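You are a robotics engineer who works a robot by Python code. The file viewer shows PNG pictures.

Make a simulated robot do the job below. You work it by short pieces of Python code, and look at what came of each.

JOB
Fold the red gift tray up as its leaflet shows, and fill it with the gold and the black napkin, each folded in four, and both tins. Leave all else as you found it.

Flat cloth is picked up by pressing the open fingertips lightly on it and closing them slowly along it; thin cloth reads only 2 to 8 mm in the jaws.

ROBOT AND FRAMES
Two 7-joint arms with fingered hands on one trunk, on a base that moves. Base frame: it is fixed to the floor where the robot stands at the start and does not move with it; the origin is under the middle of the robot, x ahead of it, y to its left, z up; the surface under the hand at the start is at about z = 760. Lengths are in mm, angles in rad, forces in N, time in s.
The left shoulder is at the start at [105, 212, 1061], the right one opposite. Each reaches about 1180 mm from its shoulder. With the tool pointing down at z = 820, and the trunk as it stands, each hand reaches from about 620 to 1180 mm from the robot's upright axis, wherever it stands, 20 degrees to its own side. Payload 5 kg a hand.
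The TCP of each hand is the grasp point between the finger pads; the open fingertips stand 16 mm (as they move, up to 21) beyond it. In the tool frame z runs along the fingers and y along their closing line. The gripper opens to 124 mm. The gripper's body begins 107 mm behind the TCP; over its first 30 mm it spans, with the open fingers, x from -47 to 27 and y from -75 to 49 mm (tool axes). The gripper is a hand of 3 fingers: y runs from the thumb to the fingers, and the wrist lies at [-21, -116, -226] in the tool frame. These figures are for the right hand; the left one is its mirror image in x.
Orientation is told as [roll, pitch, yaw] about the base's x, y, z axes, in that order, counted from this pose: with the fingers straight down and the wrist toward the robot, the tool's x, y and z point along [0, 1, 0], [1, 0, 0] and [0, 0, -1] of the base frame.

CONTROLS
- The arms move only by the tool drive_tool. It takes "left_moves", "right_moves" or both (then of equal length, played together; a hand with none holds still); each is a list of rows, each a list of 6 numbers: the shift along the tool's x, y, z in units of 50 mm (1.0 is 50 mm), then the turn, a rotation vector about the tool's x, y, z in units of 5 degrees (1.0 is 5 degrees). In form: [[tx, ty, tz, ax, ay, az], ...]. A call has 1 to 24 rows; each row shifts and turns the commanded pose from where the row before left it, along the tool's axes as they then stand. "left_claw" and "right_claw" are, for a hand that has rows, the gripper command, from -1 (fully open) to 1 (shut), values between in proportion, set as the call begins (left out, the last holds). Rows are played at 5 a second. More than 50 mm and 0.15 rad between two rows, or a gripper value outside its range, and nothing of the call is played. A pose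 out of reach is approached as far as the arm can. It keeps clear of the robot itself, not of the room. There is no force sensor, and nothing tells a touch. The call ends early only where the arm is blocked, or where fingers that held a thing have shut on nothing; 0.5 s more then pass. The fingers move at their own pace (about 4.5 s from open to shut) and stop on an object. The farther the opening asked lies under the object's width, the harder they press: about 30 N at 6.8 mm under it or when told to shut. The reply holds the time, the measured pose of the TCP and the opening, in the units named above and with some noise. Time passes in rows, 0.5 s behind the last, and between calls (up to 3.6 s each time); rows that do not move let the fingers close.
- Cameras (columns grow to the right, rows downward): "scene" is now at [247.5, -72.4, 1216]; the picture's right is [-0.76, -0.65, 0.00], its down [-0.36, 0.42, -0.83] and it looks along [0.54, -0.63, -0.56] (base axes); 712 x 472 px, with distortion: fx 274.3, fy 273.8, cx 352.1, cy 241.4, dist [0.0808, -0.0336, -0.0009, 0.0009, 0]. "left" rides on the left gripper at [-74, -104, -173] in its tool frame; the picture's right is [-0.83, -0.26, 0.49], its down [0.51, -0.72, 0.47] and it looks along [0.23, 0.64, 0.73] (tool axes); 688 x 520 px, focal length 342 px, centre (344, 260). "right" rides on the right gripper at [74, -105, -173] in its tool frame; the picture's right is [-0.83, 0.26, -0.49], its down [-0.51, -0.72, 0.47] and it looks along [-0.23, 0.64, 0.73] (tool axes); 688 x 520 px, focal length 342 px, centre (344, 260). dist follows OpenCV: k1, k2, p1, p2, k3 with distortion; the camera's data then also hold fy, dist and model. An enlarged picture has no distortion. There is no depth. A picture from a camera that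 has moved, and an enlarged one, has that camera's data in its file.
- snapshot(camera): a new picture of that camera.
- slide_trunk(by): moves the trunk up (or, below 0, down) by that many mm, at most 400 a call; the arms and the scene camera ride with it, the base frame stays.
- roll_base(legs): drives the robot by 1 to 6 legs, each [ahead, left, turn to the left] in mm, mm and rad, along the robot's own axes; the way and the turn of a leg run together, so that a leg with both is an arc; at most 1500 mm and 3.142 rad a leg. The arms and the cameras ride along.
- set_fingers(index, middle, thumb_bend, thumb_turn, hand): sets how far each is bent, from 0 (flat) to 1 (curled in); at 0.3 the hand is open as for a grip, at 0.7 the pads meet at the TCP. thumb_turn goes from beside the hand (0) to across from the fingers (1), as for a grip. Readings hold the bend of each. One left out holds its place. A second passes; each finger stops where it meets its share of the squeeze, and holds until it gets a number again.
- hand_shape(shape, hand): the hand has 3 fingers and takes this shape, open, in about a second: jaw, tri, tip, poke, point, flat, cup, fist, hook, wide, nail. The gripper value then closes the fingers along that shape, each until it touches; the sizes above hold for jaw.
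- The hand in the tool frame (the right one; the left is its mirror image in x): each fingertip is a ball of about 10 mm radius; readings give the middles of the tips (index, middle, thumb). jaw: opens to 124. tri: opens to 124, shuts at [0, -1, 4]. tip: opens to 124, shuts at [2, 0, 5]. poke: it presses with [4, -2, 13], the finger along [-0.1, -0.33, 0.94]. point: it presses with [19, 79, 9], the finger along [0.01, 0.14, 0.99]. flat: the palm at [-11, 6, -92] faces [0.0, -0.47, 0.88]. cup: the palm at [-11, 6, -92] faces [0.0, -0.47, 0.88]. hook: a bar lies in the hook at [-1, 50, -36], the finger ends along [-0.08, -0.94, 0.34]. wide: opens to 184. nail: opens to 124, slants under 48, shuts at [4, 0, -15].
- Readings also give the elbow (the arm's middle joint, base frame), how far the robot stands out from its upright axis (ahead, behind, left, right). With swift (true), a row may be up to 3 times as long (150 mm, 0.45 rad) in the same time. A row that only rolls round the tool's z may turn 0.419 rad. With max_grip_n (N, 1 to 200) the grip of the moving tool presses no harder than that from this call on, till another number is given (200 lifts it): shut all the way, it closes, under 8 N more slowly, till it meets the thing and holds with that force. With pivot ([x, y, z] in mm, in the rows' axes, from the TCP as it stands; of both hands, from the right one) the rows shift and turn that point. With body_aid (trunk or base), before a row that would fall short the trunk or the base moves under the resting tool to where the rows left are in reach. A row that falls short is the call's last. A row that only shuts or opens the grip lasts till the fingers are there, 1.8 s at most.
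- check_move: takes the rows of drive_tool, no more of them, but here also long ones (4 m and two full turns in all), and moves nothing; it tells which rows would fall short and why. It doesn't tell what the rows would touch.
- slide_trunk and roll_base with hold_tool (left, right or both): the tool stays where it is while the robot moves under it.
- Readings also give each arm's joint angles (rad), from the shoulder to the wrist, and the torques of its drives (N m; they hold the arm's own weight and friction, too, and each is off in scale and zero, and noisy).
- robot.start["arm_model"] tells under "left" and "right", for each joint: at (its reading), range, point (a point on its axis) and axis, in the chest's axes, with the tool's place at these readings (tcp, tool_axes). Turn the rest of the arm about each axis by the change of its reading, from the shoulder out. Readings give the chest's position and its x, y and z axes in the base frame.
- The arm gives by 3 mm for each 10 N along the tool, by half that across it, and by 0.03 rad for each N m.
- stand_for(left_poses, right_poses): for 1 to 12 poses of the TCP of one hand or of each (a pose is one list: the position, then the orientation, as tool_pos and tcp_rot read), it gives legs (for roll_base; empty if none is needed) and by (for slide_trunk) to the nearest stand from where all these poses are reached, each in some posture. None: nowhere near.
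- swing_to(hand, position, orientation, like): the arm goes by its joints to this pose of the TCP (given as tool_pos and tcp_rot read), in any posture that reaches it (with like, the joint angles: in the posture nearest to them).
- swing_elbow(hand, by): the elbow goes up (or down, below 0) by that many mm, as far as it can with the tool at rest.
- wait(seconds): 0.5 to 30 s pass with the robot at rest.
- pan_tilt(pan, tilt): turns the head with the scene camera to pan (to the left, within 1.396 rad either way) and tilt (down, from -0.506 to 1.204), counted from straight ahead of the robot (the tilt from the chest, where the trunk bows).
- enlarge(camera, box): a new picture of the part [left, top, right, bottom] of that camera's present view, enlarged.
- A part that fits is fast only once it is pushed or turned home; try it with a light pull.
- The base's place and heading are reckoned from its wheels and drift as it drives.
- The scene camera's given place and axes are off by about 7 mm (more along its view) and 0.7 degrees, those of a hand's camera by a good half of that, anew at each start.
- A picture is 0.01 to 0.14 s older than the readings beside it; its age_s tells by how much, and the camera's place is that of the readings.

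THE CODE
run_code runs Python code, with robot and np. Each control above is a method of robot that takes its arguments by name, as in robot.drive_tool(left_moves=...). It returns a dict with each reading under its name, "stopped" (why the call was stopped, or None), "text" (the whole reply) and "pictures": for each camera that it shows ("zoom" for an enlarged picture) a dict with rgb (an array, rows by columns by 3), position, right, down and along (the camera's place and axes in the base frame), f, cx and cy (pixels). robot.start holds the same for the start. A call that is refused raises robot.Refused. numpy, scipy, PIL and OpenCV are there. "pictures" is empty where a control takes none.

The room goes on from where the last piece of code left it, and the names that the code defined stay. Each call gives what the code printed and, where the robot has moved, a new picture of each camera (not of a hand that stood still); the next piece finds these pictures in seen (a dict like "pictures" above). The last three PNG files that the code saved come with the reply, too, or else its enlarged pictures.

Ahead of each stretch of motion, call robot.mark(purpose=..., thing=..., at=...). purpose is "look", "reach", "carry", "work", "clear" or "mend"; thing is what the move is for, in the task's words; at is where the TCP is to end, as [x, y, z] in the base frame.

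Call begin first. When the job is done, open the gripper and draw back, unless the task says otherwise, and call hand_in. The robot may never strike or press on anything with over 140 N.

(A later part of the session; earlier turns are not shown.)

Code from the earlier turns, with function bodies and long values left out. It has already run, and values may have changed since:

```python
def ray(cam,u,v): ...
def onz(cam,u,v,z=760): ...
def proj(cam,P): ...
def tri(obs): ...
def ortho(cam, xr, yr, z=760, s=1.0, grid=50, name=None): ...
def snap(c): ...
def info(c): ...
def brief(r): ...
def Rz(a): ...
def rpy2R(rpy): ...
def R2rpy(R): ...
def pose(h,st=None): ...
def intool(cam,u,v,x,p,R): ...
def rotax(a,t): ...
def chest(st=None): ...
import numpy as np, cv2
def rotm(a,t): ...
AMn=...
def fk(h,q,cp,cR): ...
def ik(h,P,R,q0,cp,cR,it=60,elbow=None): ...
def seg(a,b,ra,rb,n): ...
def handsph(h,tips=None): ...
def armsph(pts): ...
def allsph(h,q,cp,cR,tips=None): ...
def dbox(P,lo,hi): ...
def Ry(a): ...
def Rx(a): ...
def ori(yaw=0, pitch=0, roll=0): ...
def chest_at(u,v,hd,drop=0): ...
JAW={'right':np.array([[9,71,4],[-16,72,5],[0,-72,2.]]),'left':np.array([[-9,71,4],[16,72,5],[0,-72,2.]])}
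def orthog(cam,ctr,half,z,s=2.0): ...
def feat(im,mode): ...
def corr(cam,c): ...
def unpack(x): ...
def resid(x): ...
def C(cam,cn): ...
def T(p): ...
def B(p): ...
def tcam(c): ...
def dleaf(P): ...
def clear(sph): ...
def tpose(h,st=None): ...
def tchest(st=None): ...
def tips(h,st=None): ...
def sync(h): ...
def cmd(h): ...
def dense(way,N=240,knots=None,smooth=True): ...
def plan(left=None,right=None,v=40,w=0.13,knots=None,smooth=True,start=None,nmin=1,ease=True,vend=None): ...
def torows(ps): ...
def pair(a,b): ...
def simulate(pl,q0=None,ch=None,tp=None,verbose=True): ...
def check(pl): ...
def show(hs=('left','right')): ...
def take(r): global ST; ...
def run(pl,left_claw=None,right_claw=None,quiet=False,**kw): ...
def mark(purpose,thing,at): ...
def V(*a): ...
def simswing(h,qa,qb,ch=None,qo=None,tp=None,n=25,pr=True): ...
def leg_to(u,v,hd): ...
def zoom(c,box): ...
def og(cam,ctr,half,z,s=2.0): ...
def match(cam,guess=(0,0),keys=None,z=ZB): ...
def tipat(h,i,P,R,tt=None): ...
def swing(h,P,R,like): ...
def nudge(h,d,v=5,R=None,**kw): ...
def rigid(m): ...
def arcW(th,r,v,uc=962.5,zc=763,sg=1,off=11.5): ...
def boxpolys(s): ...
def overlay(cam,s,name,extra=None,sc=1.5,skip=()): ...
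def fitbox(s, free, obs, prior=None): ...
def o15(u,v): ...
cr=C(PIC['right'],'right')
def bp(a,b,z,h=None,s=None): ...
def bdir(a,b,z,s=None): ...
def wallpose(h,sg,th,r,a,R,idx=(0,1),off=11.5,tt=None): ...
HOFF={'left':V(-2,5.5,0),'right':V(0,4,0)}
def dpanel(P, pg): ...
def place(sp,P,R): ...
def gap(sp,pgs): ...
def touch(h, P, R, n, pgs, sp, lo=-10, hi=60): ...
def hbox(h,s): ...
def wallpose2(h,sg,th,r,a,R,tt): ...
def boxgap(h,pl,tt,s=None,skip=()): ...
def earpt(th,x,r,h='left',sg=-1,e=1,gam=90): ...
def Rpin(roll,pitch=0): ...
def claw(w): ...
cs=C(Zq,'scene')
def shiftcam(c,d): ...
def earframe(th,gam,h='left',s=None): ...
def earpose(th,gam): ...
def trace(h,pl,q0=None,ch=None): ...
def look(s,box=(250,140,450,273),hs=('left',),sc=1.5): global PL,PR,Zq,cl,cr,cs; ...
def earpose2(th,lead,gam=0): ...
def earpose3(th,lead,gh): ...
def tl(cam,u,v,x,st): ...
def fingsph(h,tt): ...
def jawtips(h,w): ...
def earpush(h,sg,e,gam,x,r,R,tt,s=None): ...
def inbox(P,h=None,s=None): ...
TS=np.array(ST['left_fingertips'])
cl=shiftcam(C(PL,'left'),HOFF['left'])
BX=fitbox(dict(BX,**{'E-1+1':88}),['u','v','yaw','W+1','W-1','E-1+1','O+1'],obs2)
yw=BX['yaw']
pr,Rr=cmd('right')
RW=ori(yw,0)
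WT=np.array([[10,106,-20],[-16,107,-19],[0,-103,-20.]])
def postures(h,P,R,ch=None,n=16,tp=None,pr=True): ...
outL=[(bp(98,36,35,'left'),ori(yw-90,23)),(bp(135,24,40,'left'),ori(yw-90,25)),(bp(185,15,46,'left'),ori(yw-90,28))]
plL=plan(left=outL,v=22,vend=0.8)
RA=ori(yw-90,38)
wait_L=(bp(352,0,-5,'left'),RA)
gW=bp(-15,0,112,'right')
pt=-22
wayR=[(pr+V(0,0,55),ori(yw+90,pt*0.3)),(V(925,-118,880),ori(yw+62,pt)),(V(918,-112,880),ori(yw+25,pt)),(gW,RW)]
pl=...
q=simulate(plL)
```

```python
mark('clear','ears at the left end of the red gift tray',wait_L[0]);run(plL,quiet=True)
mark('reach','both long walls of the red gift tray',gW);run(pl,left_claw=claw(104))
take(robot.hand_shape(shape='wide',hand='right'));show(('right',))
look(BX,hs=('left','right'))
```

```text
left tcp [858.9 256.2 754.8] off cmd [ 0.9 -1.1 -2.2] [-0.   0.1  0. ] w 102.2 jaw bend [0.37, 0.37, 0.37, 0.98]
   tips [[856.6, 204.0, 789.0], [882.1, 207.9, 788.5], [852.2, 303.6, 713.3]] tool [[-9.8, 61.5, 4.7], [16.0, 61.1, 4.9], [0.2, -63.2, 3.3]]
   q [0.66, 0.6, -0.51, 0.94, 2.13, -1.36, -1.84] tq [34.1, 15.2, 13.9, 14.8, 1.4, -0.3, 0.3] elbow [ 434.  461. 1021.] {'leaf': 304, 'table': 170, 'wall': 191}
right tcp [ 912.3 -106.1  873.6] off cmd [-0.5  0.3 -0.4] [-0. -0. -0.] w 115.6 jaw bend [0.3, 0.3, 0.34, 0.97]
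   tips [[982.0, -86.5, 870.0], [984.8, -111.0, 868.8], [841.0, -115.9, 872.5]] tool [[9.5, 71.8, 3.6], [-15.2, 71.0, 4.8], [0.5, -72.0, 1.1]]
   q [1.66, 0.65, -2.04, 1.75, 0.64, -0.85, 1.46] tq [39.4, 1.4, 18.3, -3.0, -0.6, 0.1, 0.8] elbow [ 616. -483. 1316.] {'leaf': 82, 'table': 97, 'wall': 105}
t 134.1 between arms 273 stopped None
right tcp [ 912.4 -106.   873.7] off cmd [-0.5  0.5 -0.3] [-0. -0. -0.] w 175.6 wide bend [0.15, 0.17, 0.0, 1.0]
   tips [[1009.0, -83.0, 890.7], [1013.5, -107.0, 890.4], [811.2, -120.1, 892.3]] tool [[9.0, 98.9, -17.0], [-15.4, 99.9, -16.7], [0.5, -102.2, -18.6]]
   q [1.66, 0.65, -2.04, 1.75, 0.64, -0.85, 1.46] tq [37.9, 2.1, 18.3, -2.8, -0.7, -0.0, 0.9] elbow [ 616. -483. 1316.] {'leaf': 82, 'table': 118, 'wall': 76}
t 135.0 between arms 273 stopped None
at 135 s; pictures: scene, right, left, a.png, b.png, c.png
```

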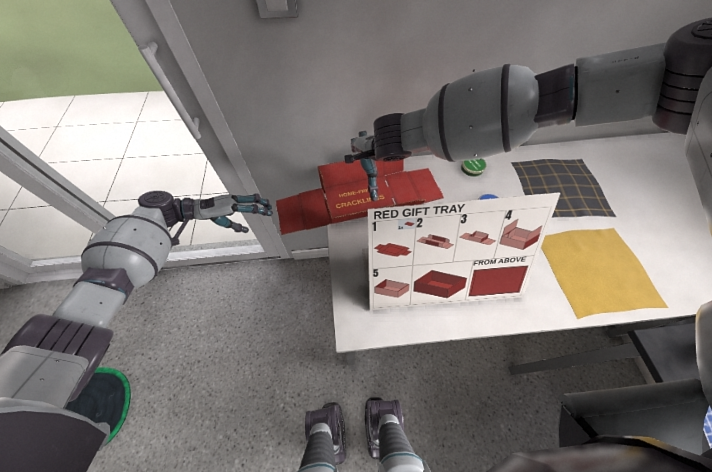

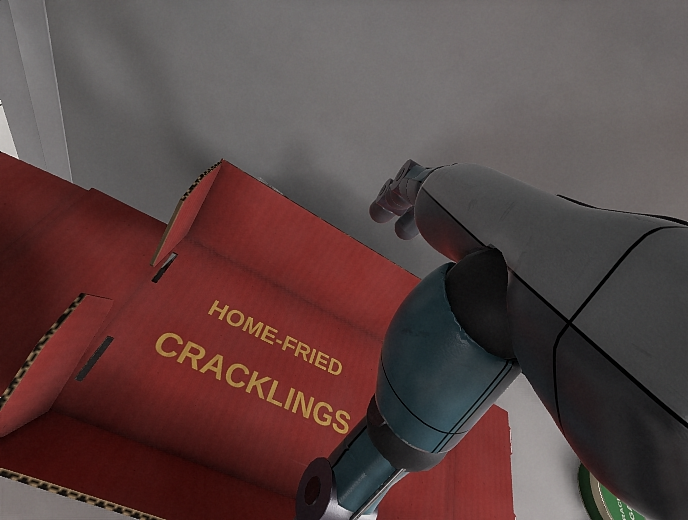

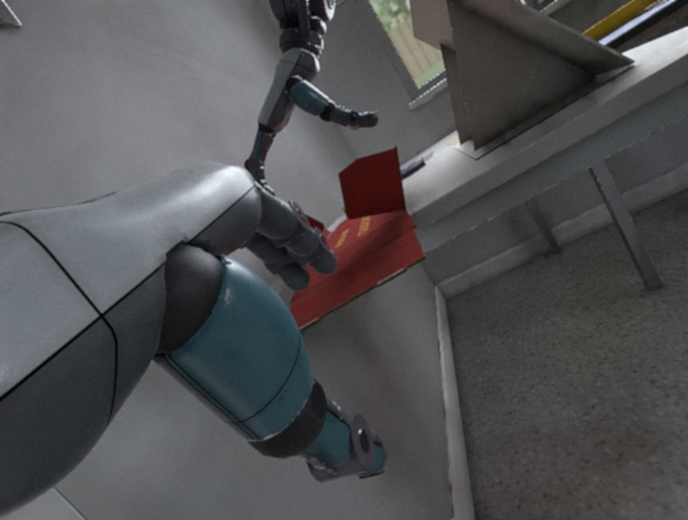

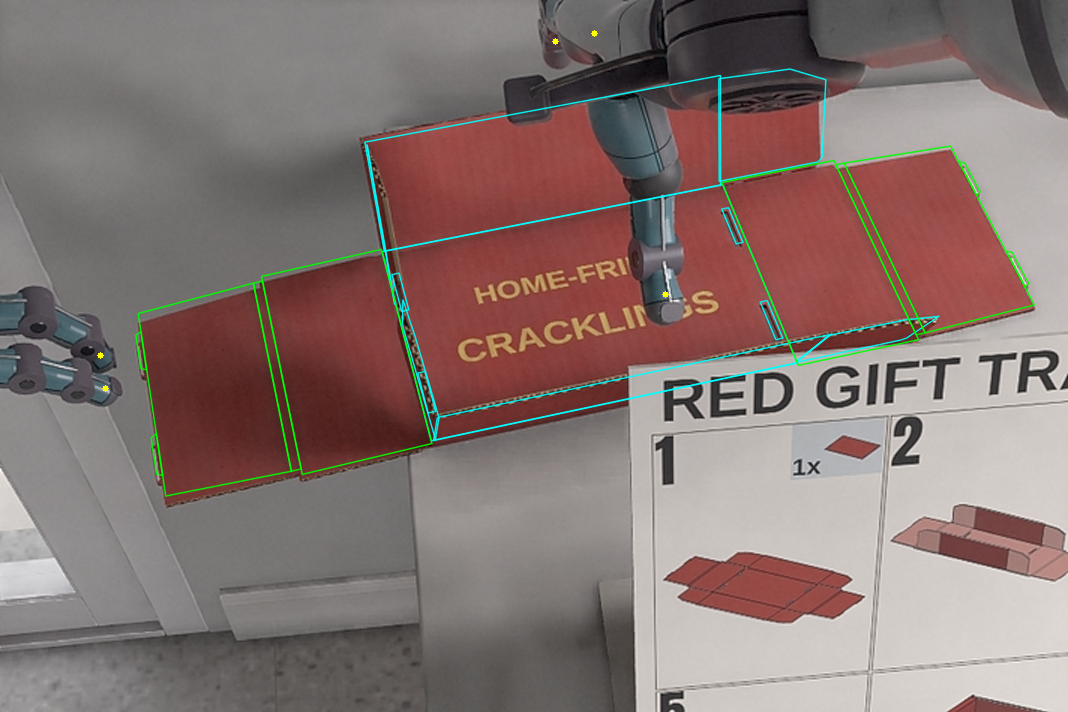

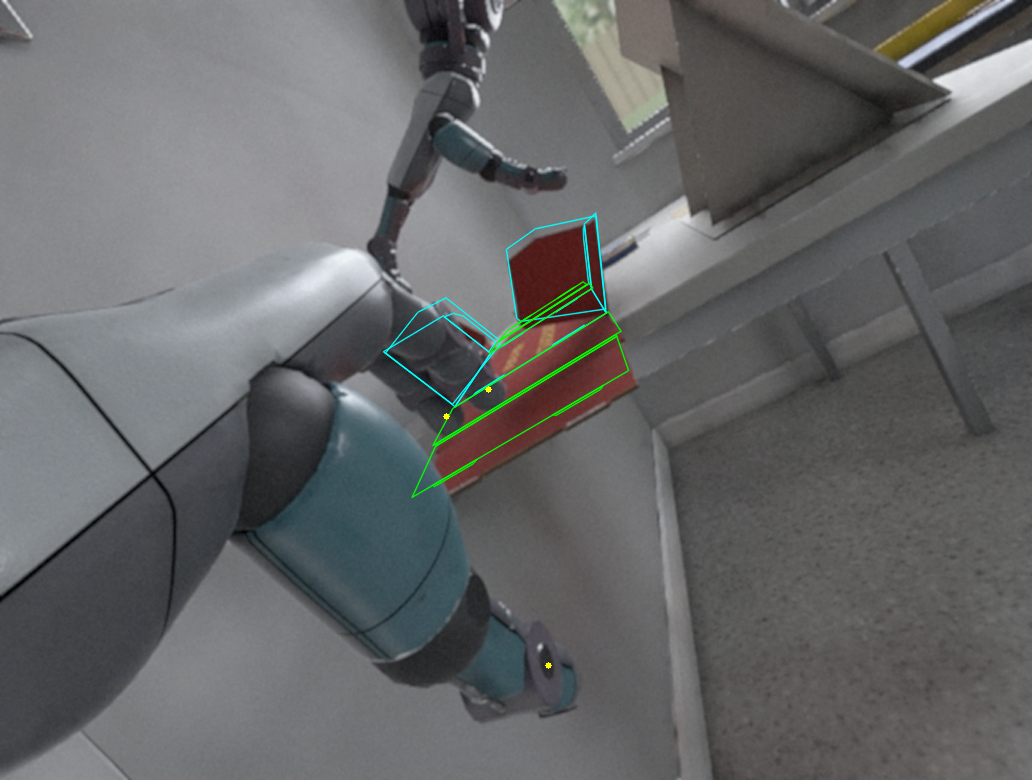

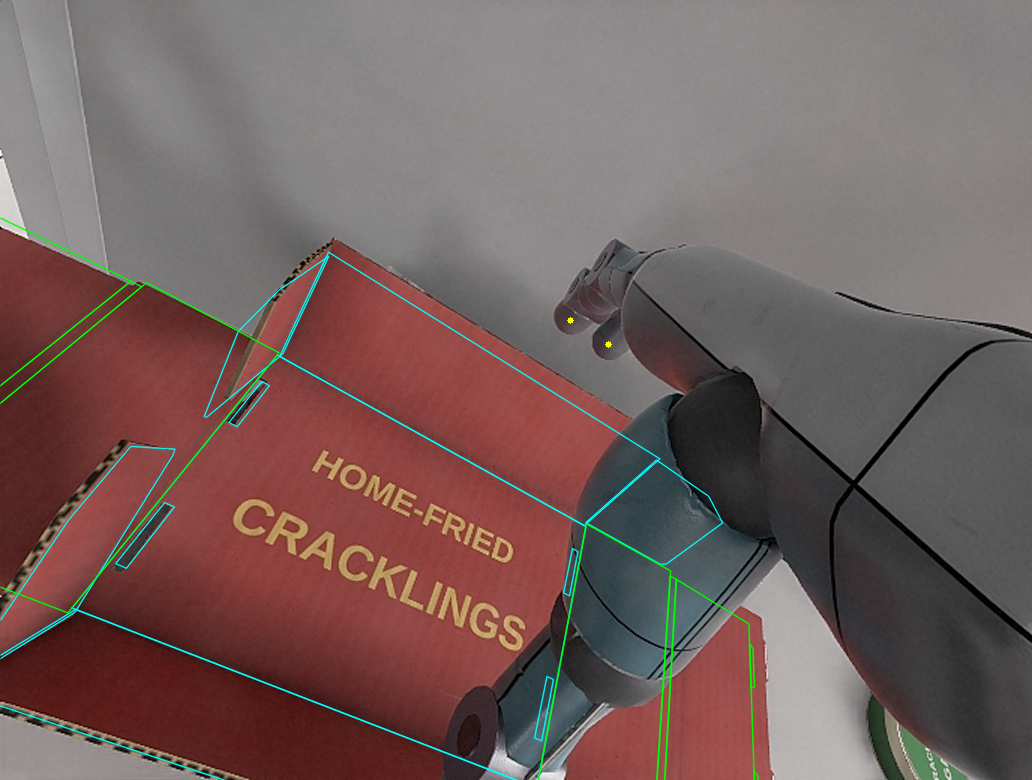

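```python
take(robot.set_fingers(index=0,middle=0,hand='right'));show(('right',))
PR=snap('right');cr0=C(PR,'right')
Z1=zoom('right',[0,130,330,380]);Z2_=zoom('right',[0,300,290,520]);Zl=zoom('left',[230,40,440,240])
```

```text
right tcp [ 912.4 -106.   873.5] off cmd [-0.5  0.5 -0.5] [-0.   0.1 -0. ] w 207.2 fingers bend [0.0, 0.13, 0.0, 1.0]
   tips [[1026.9, -72.8, 903.1], [1023.0, -105.4, 883.5], [810.9, -121.4, 894.2]] tool [[16.5, 118.0, -29.8], [-15.2, 109.5, -10.2], [-0.8, -102.7, -20.5]]
   q [1.66, 0.65, -2.04, 1.75, 0.64, -0.85, 1.46] tq [38.2, 2.1, 17.6, -3.5, -0.6, 0.0, 0.8] elbow [ 616. -483. 1316.] {'leaf': 82, 'table': 112, 'wall': 62}
t 136.5 between arms 273 stopped None
at 136 s; pictures: scene, right, 165_zoom.png, 166_zoom.png, 167_zoom.png
```

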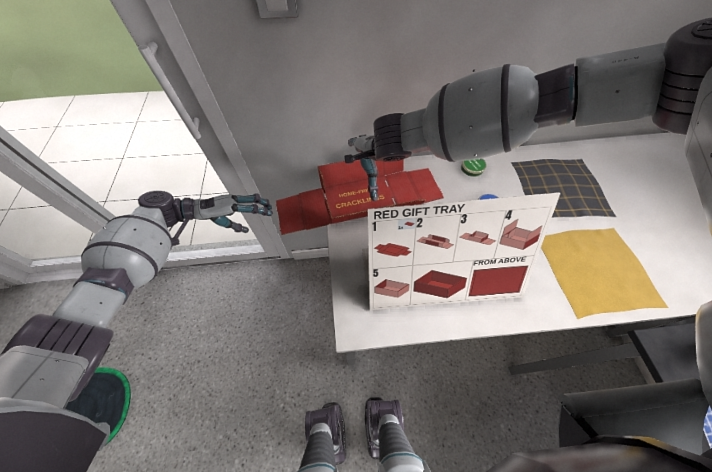

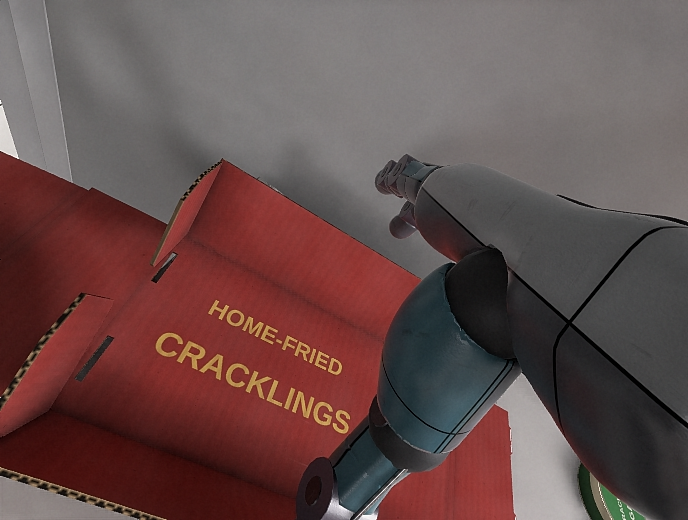

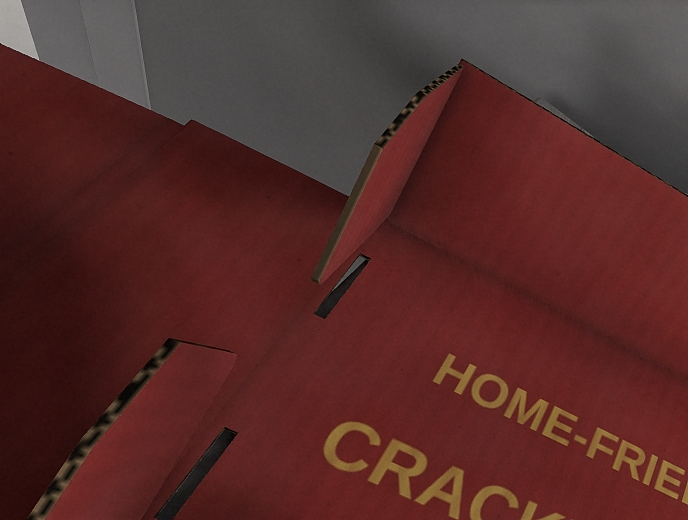

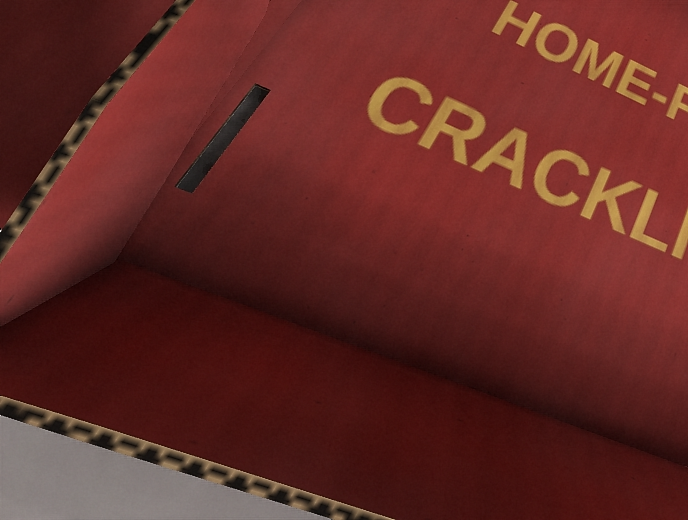

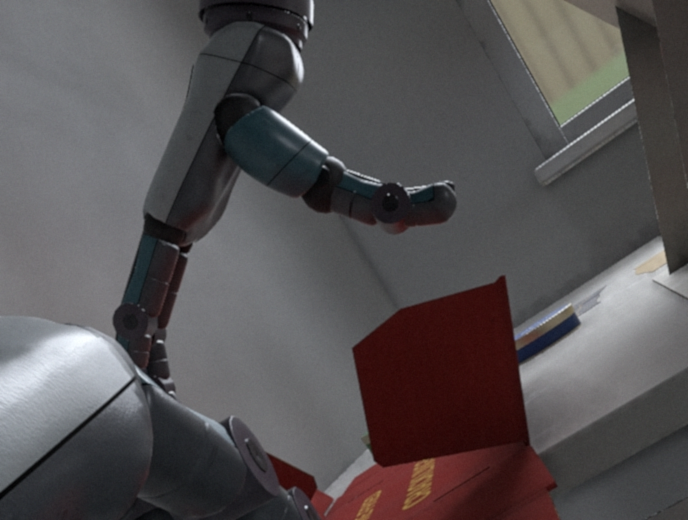

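```python
c1=shiftcam(C(Z1,'right'),HOFF['right']);c2=shiftcam(C(Z2_,'right'),HOFF['right'])
obs=[(c1,'W+1',2,(463,61)),(c1,'W+1',(1,2),(680,187)),(c1,'slot+1+1',3,(370,257)),(c1,'slot+1+1',1,(315,315)),(c1,'E+1+1',3,(377,146)),(c1,'E+1+1',2,(316,279)),(c1,'E-1+1',3,(170,340)),
 (c2,'slot-1+1',0,(270,88)),(c2,'slot-1+1',2,(176,187)),(c2,'W-1',(1,2),(5,409)),(c2,'W-1',(1,2),(350,515)),(c2,'floor',(0,3),(600,433)),(c1,'floor',(1,2),(650,362))]
BR=fitbox(BX,['u','v','yaw','W+1','W-1','E-1+1','E+1+1'],obs)
overlay(c1,BR,'a.png');overlay(c2,BR,'b.png')
overlay(C(Zl,'left'),None,'c.png',tips('right'))
take(robot.wait(seconds=0.8));show(('right',))
```

```text
{'u': 912.4, 'v': -94.4, 'yaw': 9.4, 'W+1': 59.0, 'W-1': 65.5, 'E-1+1': 85.0, 'E+1+1': 91.1} res [-0.9, 1.6, -4.3, -1.1, 1.9, -1.3, -0.8, 1.5, -1.0, -1.0, 0.3, -0.4, 1.2, 0.6, 0.3, 1.7, -2.7, 0.8, 0.9, 1.6, -0.8]
right tcp [ 912.4 -106.   873.5] off cmd [-0.5  0.5 -0.5] [-0.   0.1 -0. ] w 207.4 fingers bend [0.0, 0.05, 0.0, 1.0]
   tips [[1026.9, -72.8, 903.1], [1036.1, -102.9, 890.2], [810.9, -121.4, 894.2]] tool [[16.5, 118.0, -29.8], [-14.6, 122.9, -16.9], [-0.8, -102.7, -20.5]]
   q [1.66, 0.65, -2.04, 1.75, 0.64, -0.85, 1.46] tq [38.6, 2.3, 16.3, -2.9, -0.4, 0.1, 0.8] elbow [ 616. -483. 1316.] {'leaf': 82, 'table': 118, 'wall': 53}
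t 137.3 between arms 273 stopped None
at 137 s; pictures: scene, a.png, b.png, c.png
```

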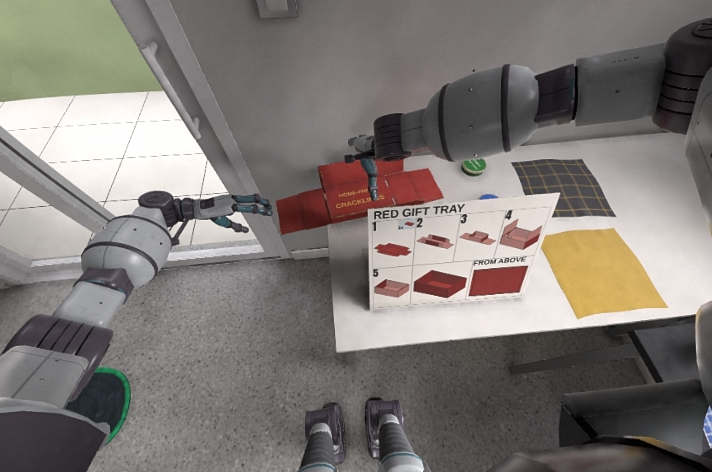

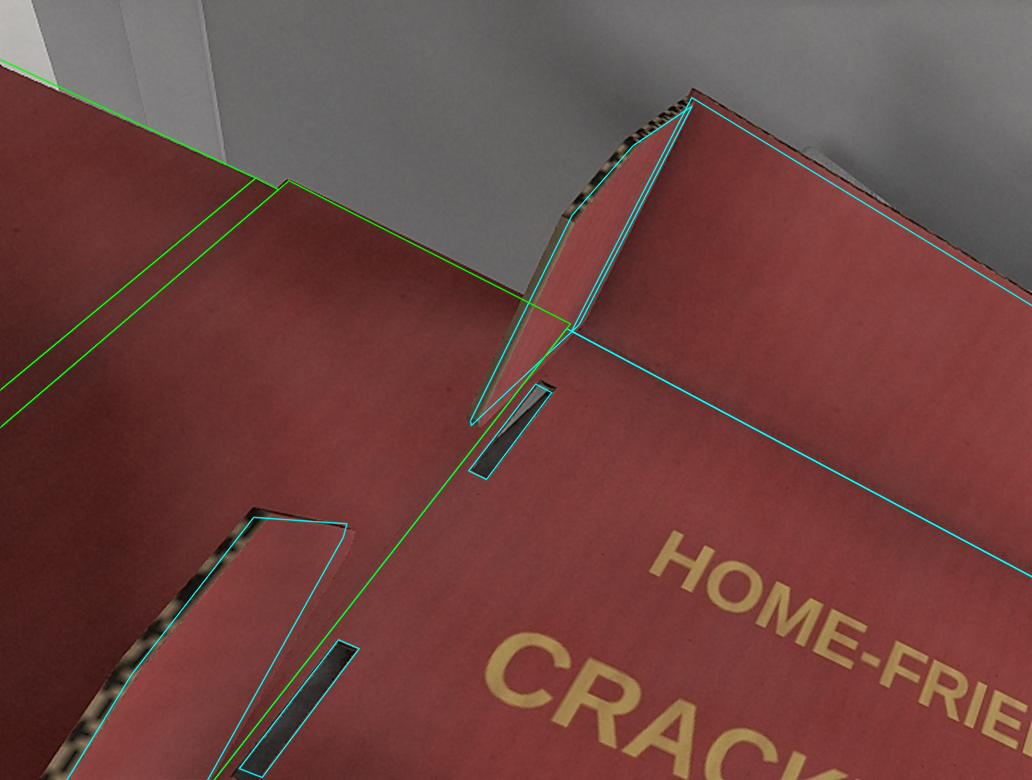

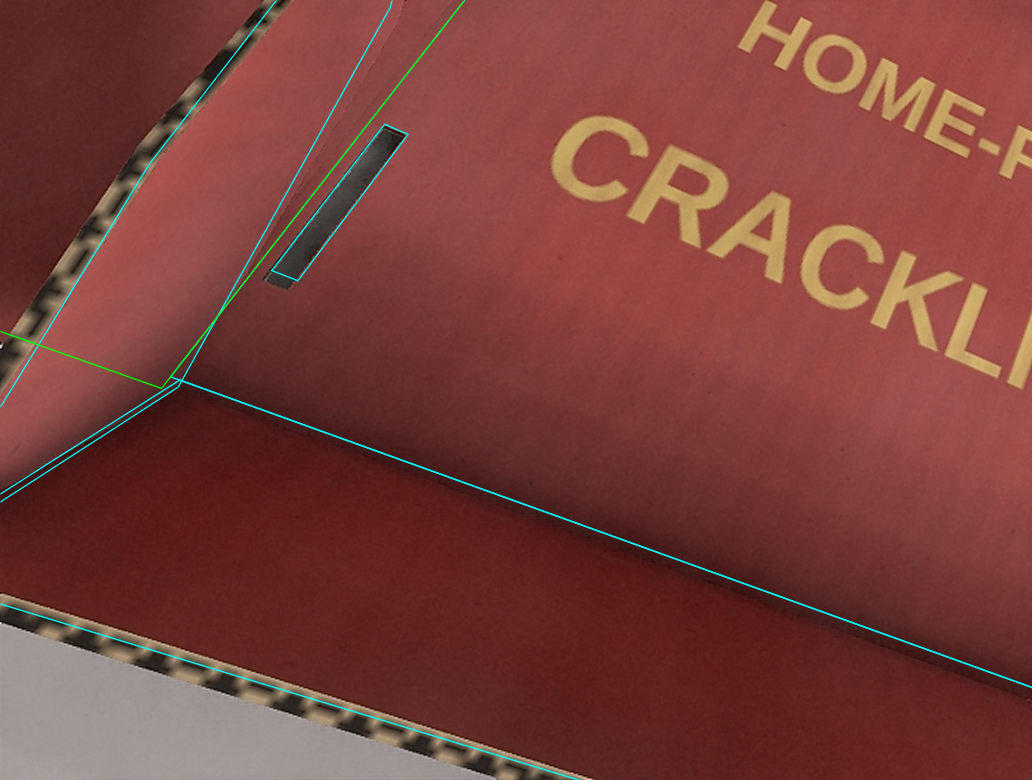

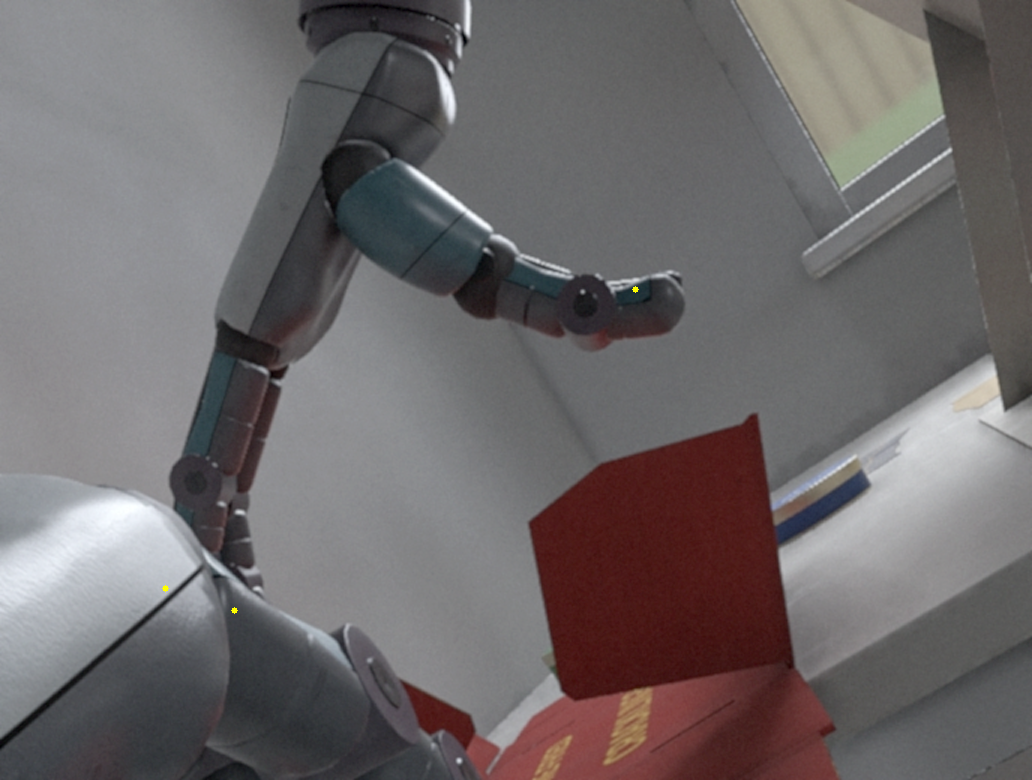

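```python
BX.update({'u':911.5,'v':-95,'yaw':8.8,'W+1':61,'W-1':65.5,'E-1+1':85,'E+1+1':91,'O+1':-6});yw=BX['yaw']
RW=ori(yw,-1.7);g=bp(-15,-10,66,'right')
mark('reach','both long walls of the red gift tray',g)
pl=plan(right=[(g,RW)],v=16);simulate(pl);run(pl,max_grip_n=8)
print([inbox(t,'right').round(1) for t in tips('right')])
Zl=zoom('left',[220,100,440,266]);overlay(shiftcam(C(Zl,'left'),HOFF['left']),BX,'b.png',tips('right')-HOFF['right'])
Zr_=zoom('right',[250,160,510,357]);overlay(shiftcam(C(Zr_,'right'),HOFF['right']),BX,'c.png',tips('right')-HOFF['right'])
Zq=zoom('scene',[320,140,420,230]);overlay(C(Zq,'scene'),BX,'a.png',tips('right')-HOFF['right'])
```

```text
sim right 5 rows {'leaf': 62, 'table': 70, 'wall': 53, 'err': 0, 'dq': 0} q [ 1.61  0.63 -2.06  1.7   0.62 -0.81  1.47] elbow [ 618. -474. 1292.]
between arms 273
right tcp [ 904.  -107.3  827.2] off cmd [ 0.1  0.1 -0.8] [-0.1  0.1  0. ] w 207.4 fingers bend [0.0, 0.0, 0.0, 1.0]
   tips [[1019.0, -72.7, 853.2], [1036.5, -102.1, 847.0], [803.4, -123.7, 851.0]] tool [[16.5, 118.0, -29.8], [-15.3, 131.0, -24.0], [-0.8, -102.7, -20.5]]
   q [1.61, 0.63, -2.06, 1.7, 0.62, -0.82, 1.47] tq [38.4, 2.1, 18.4, -1.8, -0.6, 0.1, 0.8] elbow [ 618. -473. 1292.] {'leaf': 62, 'table': 76, 'wall': 52}
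t 138.7 between arms 273 stopped None
[array([  1.7, 109. ,  91.2]), array([-30.1, 121.8,  85. ]), array([ -15.7, -111.9,   89. ])]
at 139 s; pictures: scene, right, b.png, c.png, a.png
```

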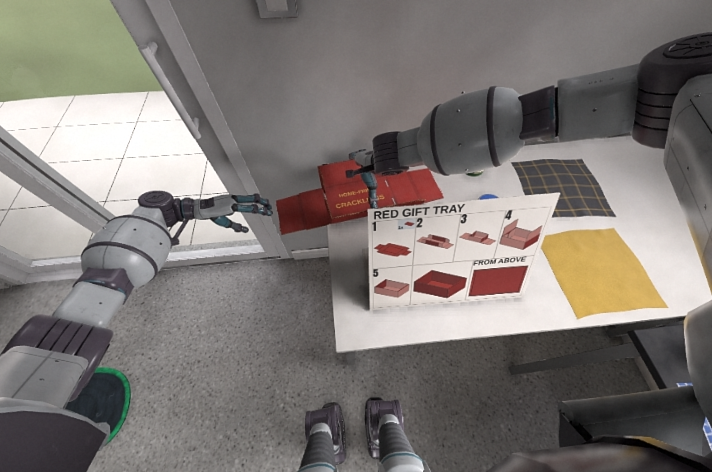

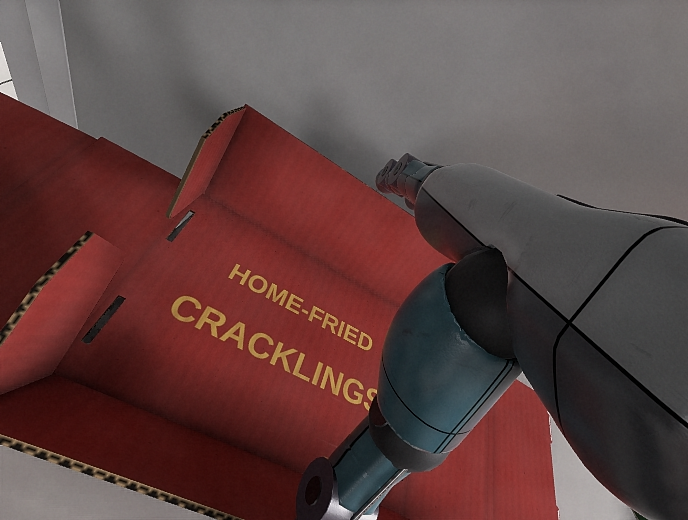

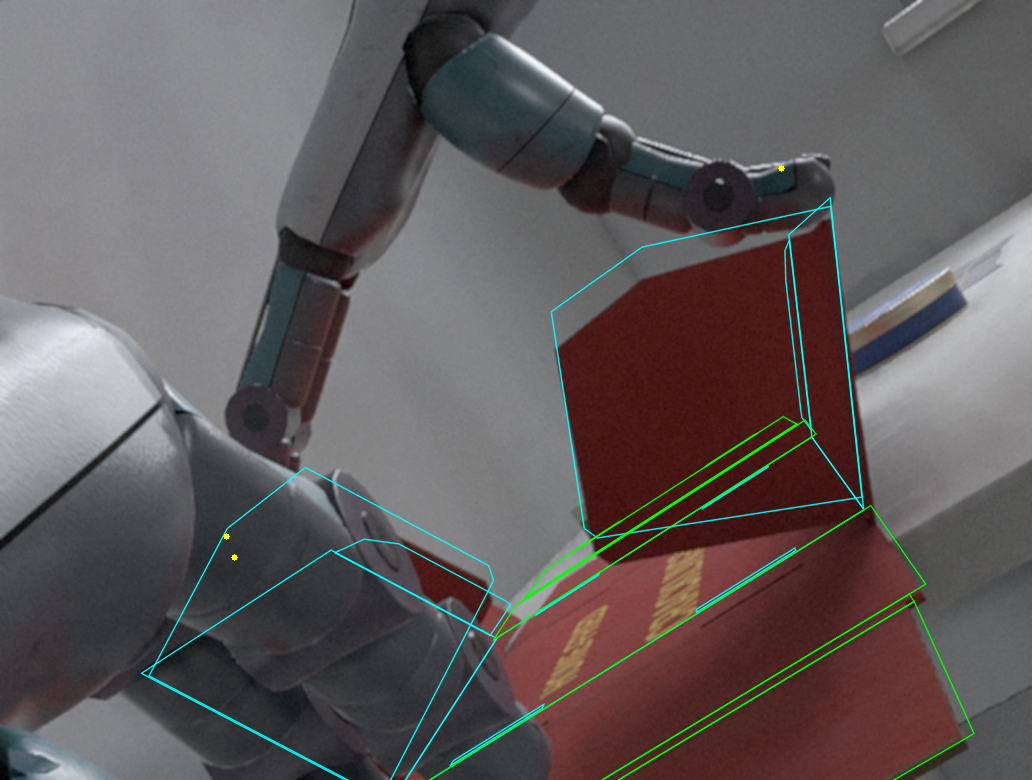

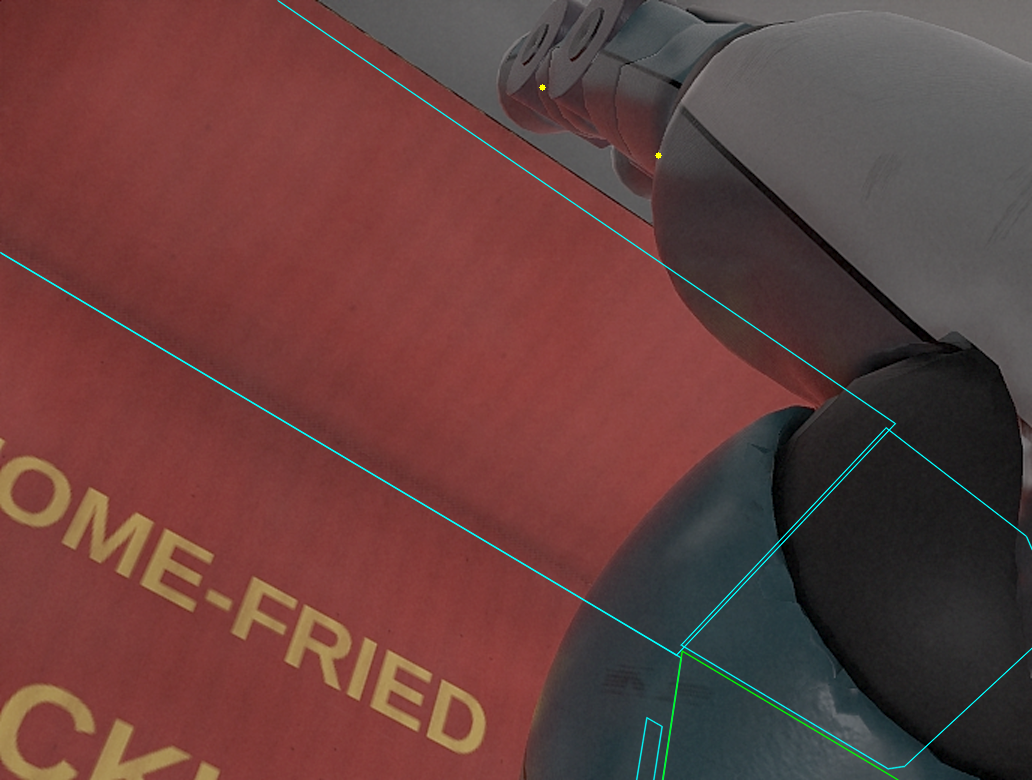

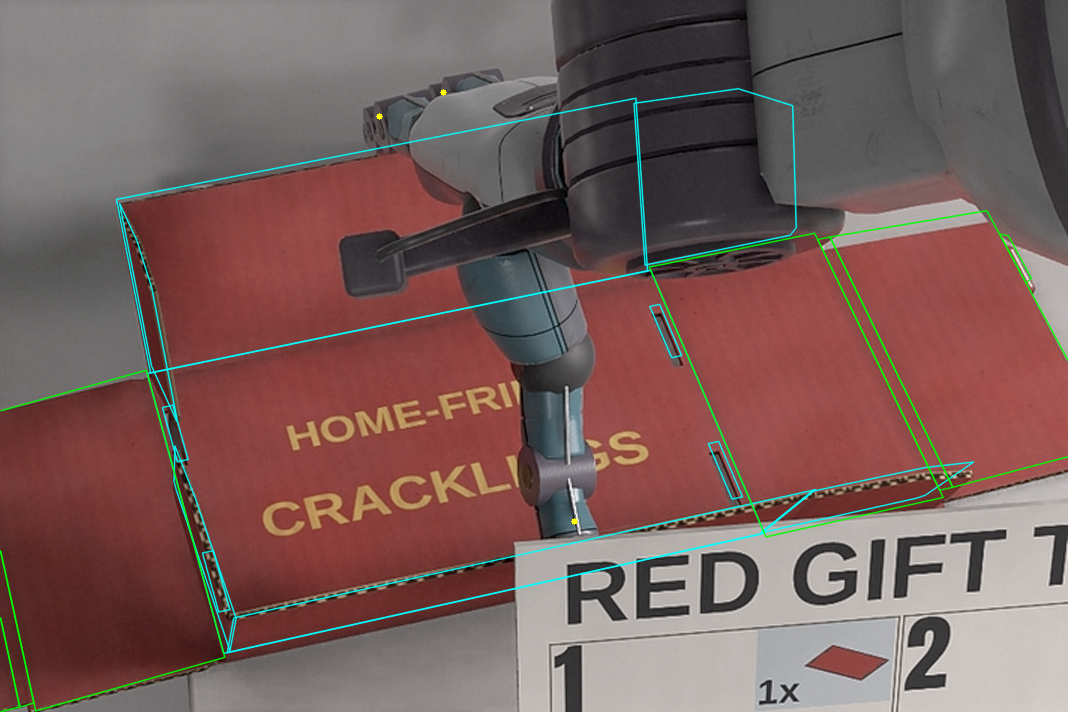

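```python
HOFF['right']=V(0,4,3)
mark('work','hold both long walls of the red gift tray upright',bp(-15,-10,62,'right'))
nudge('right',(0,0,-4.5),quiet=True)
take(robot.set_fingers(middle=0.3,thumb_bend=0.22,hand='right'));show(('right',))
def look3(s):
    global Zl,Zr_,Zq,cs,cl,cr
    Zl=zoom('left',[220,100,440,266]);cl=shiftcam(C(Zl,'left'),HOFF['left']);overlay(cl,s,'b.png',tips('right')-HOFF['right'])
    PR=snap('right');cr=shiftcam(C(PR,'right'),HOFF['right']);overlay(cr,s,'c.png',tips('right')-HOFF['right'])
    Zq=zoom('scene',[290,140,440,240]);cs=C(Zq,'scene');overlay(cs,s,'a.png',tips('right')-HOFF['right'])
    print([inbox(t,'right').round(1) for t in tips('right')])
HOFF['left']=V(-2.5,4.5,-4)
look3(BX)
```

```text
right tcp [ 903.1 -105.5  828.1] off cmd [-0.8  1.9  4.6] [-0.3  0.5 -0.2] w 201.6 fingers bend [0.0, 0.02, 0.11, 1.0]
   tips [[1018.3, -71.3, 853.2], [1031.5, -102.6, 843.0], [808.4, -123.8, 843.5]] tool [[16.5, 118.0, -29.8], [-16.4, 126.7, -19.8], [-4.0, -96.9, -11.6]]
   q [1.61, 0.62, -2.06, 1.69, 0.64, -0.82, 1.46] tq [33.0, 4.6, 10.4, -5.2, -0.4, -0.9, 0.6] elbow [ 620. -470. 1292.] {'leaf': 63, 'table': 71, 'wall': 58}
t 140.3 between arms 273 stopped None
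[array([  3.1, 108.6,  88.2]), array([-29.8, 116.8,  78. ]), array([ -16.7, -106.9,   78.5])]
at 141 s; pictures: scene, right, b.png, c.png, a.png
```

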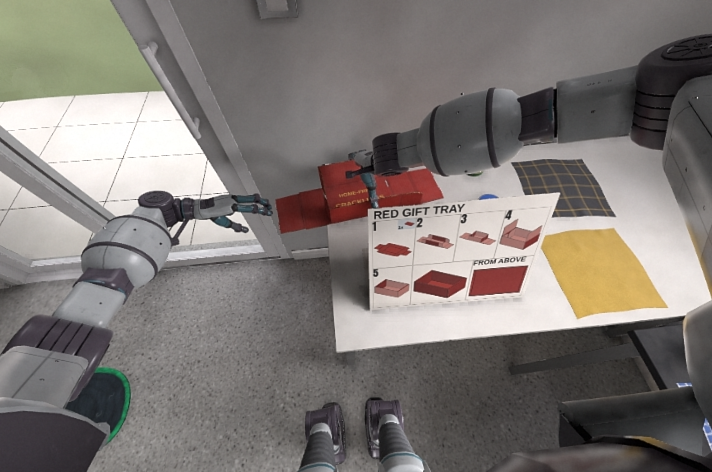

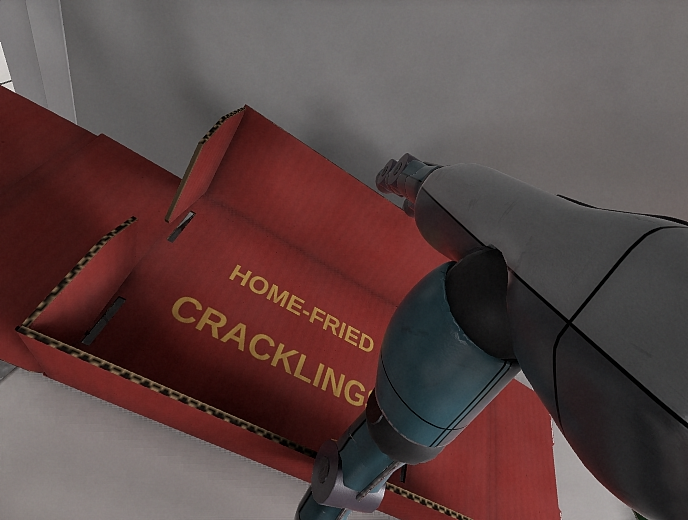

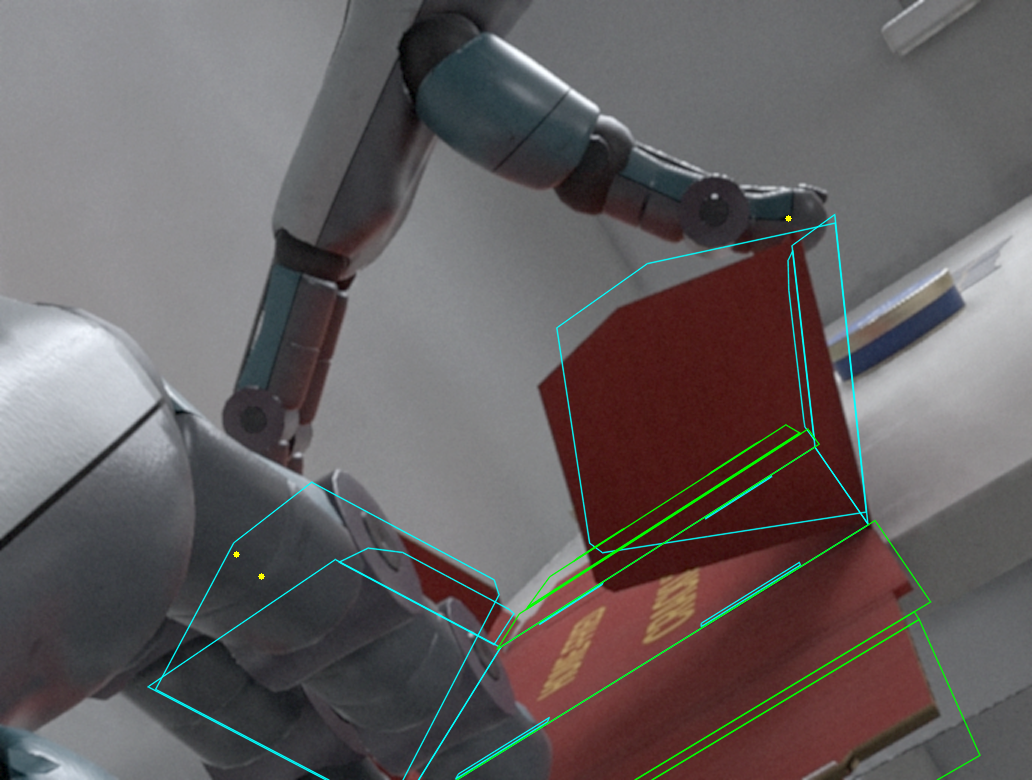

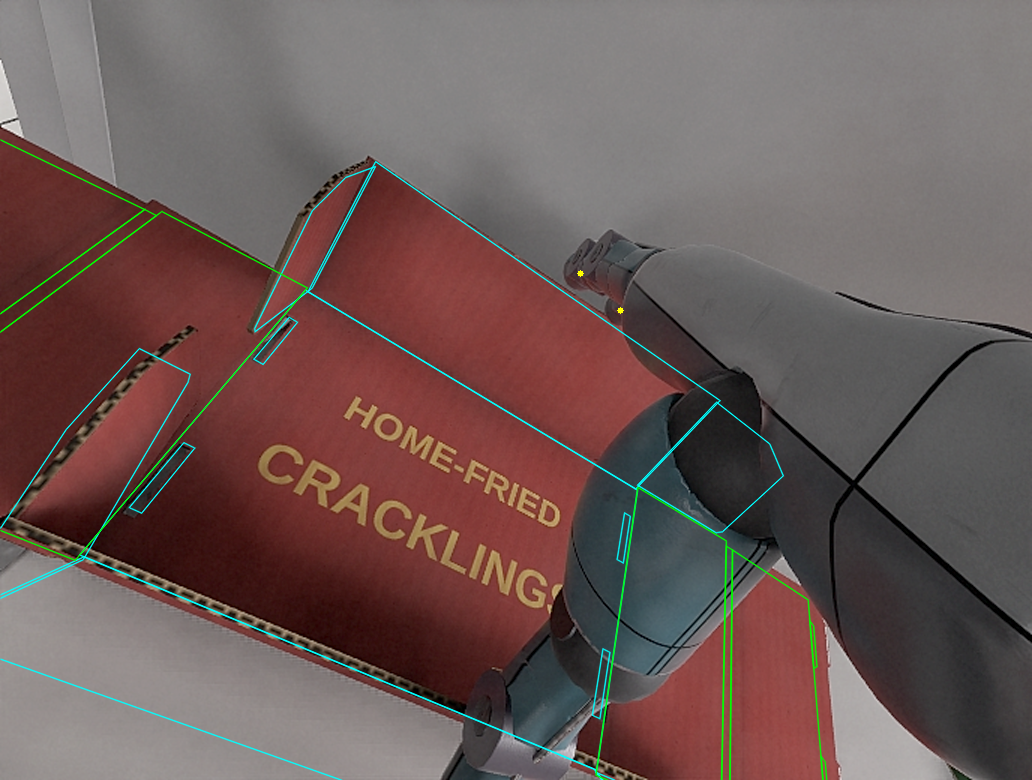

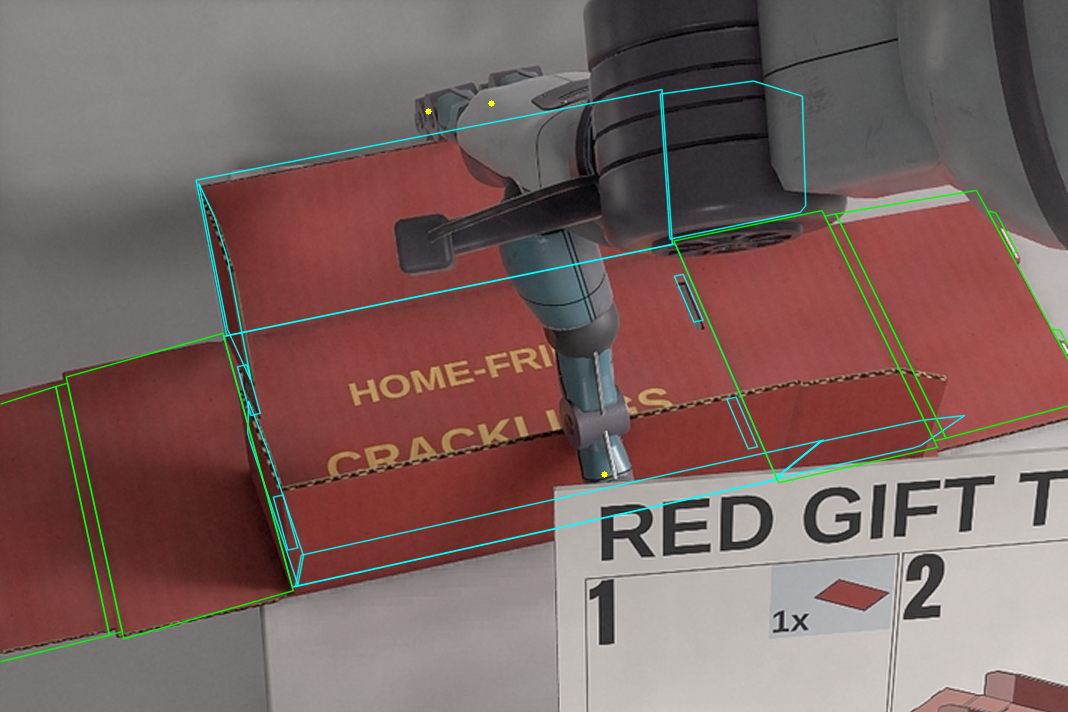

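```python
show(('left','right'))
print(BX)
import inspect
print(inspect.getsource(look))
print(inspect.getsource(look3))
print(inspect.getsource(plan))
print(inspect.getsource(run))
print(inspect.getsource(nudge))
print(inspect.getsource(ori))
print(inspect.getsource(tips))
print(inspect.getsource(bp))
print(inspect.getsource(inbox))
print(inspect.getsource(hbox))
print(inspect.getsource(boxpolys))
look3(BX)
```

```text
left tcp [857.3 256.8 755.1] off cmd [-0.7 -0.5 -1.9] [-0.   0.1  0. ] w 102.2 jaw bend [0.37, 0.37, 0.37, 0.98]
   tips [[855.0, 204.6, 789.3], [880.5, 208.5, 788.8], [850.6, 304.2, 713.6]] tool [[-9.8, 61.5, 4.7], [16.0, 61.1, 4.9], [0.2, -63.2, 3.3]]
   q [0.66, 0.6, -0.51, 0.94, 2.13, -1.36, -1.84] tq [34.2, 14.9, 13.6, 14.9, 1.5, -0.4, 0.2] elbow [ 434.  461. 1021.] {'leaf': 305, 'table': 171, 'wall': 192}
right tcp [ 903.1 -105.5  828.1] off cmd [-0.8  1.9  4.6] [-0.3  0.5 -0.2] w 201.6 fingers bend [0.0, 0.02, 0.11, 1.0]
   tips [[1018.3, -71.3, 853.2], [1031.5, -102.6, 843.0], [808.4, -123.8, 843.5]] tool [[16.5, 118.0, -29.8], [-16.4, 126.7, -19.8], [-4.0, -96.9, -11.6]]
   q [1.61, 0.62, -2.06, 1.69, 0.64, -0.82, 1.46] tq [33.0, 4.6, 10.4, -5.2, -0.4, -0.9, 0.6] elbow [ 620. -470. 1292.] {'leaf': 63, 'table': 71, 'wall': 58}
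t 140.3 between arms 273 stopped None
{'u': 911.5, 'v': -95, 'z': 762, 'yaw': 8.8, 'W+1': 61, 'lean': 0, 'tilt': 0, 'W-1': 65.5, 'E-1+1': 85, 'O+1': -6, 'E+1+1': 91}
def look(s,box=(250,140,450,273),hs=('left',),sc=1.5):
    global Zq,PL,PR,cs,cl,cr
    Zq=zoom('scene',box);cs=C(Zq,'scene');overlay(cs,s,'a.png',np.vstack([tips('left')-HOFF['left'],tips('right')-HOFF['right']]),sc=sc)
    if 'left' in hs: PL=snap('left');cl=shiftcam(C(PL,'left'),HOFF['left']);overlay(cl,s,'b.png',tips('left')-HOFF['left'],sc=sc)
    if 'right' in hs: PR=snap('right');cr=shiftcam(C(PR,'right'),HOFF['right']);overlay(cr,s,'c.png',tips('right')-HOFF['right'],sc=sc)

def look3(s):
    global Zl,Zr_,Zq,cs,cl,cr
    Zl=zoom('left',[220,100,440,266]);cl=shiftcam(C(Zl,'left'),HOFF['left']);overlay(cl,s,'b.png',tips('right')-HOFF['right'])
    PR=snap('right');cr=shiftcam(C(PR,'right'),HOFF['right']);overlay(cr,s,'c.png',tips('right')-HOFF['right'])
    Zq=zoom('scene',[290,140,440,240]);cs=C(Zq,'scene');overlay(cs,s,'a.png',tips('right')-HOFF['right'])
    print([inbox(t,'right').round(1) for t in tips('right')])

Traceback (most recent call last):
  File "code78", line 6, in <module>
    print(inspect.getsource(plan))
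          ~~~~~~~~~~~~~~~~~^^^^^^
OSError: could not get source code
at 141 s; pictures: none, as the robot has not moved
```

```python
look3(BX)
```

```text
[array([  3.1, 108.6,  88.2]), array([-29.8, 116.8,  78. ]), array([ -16.7, -106.9,   78.5])]
at 141 s; pictures: b.png, c.png, a.png
```

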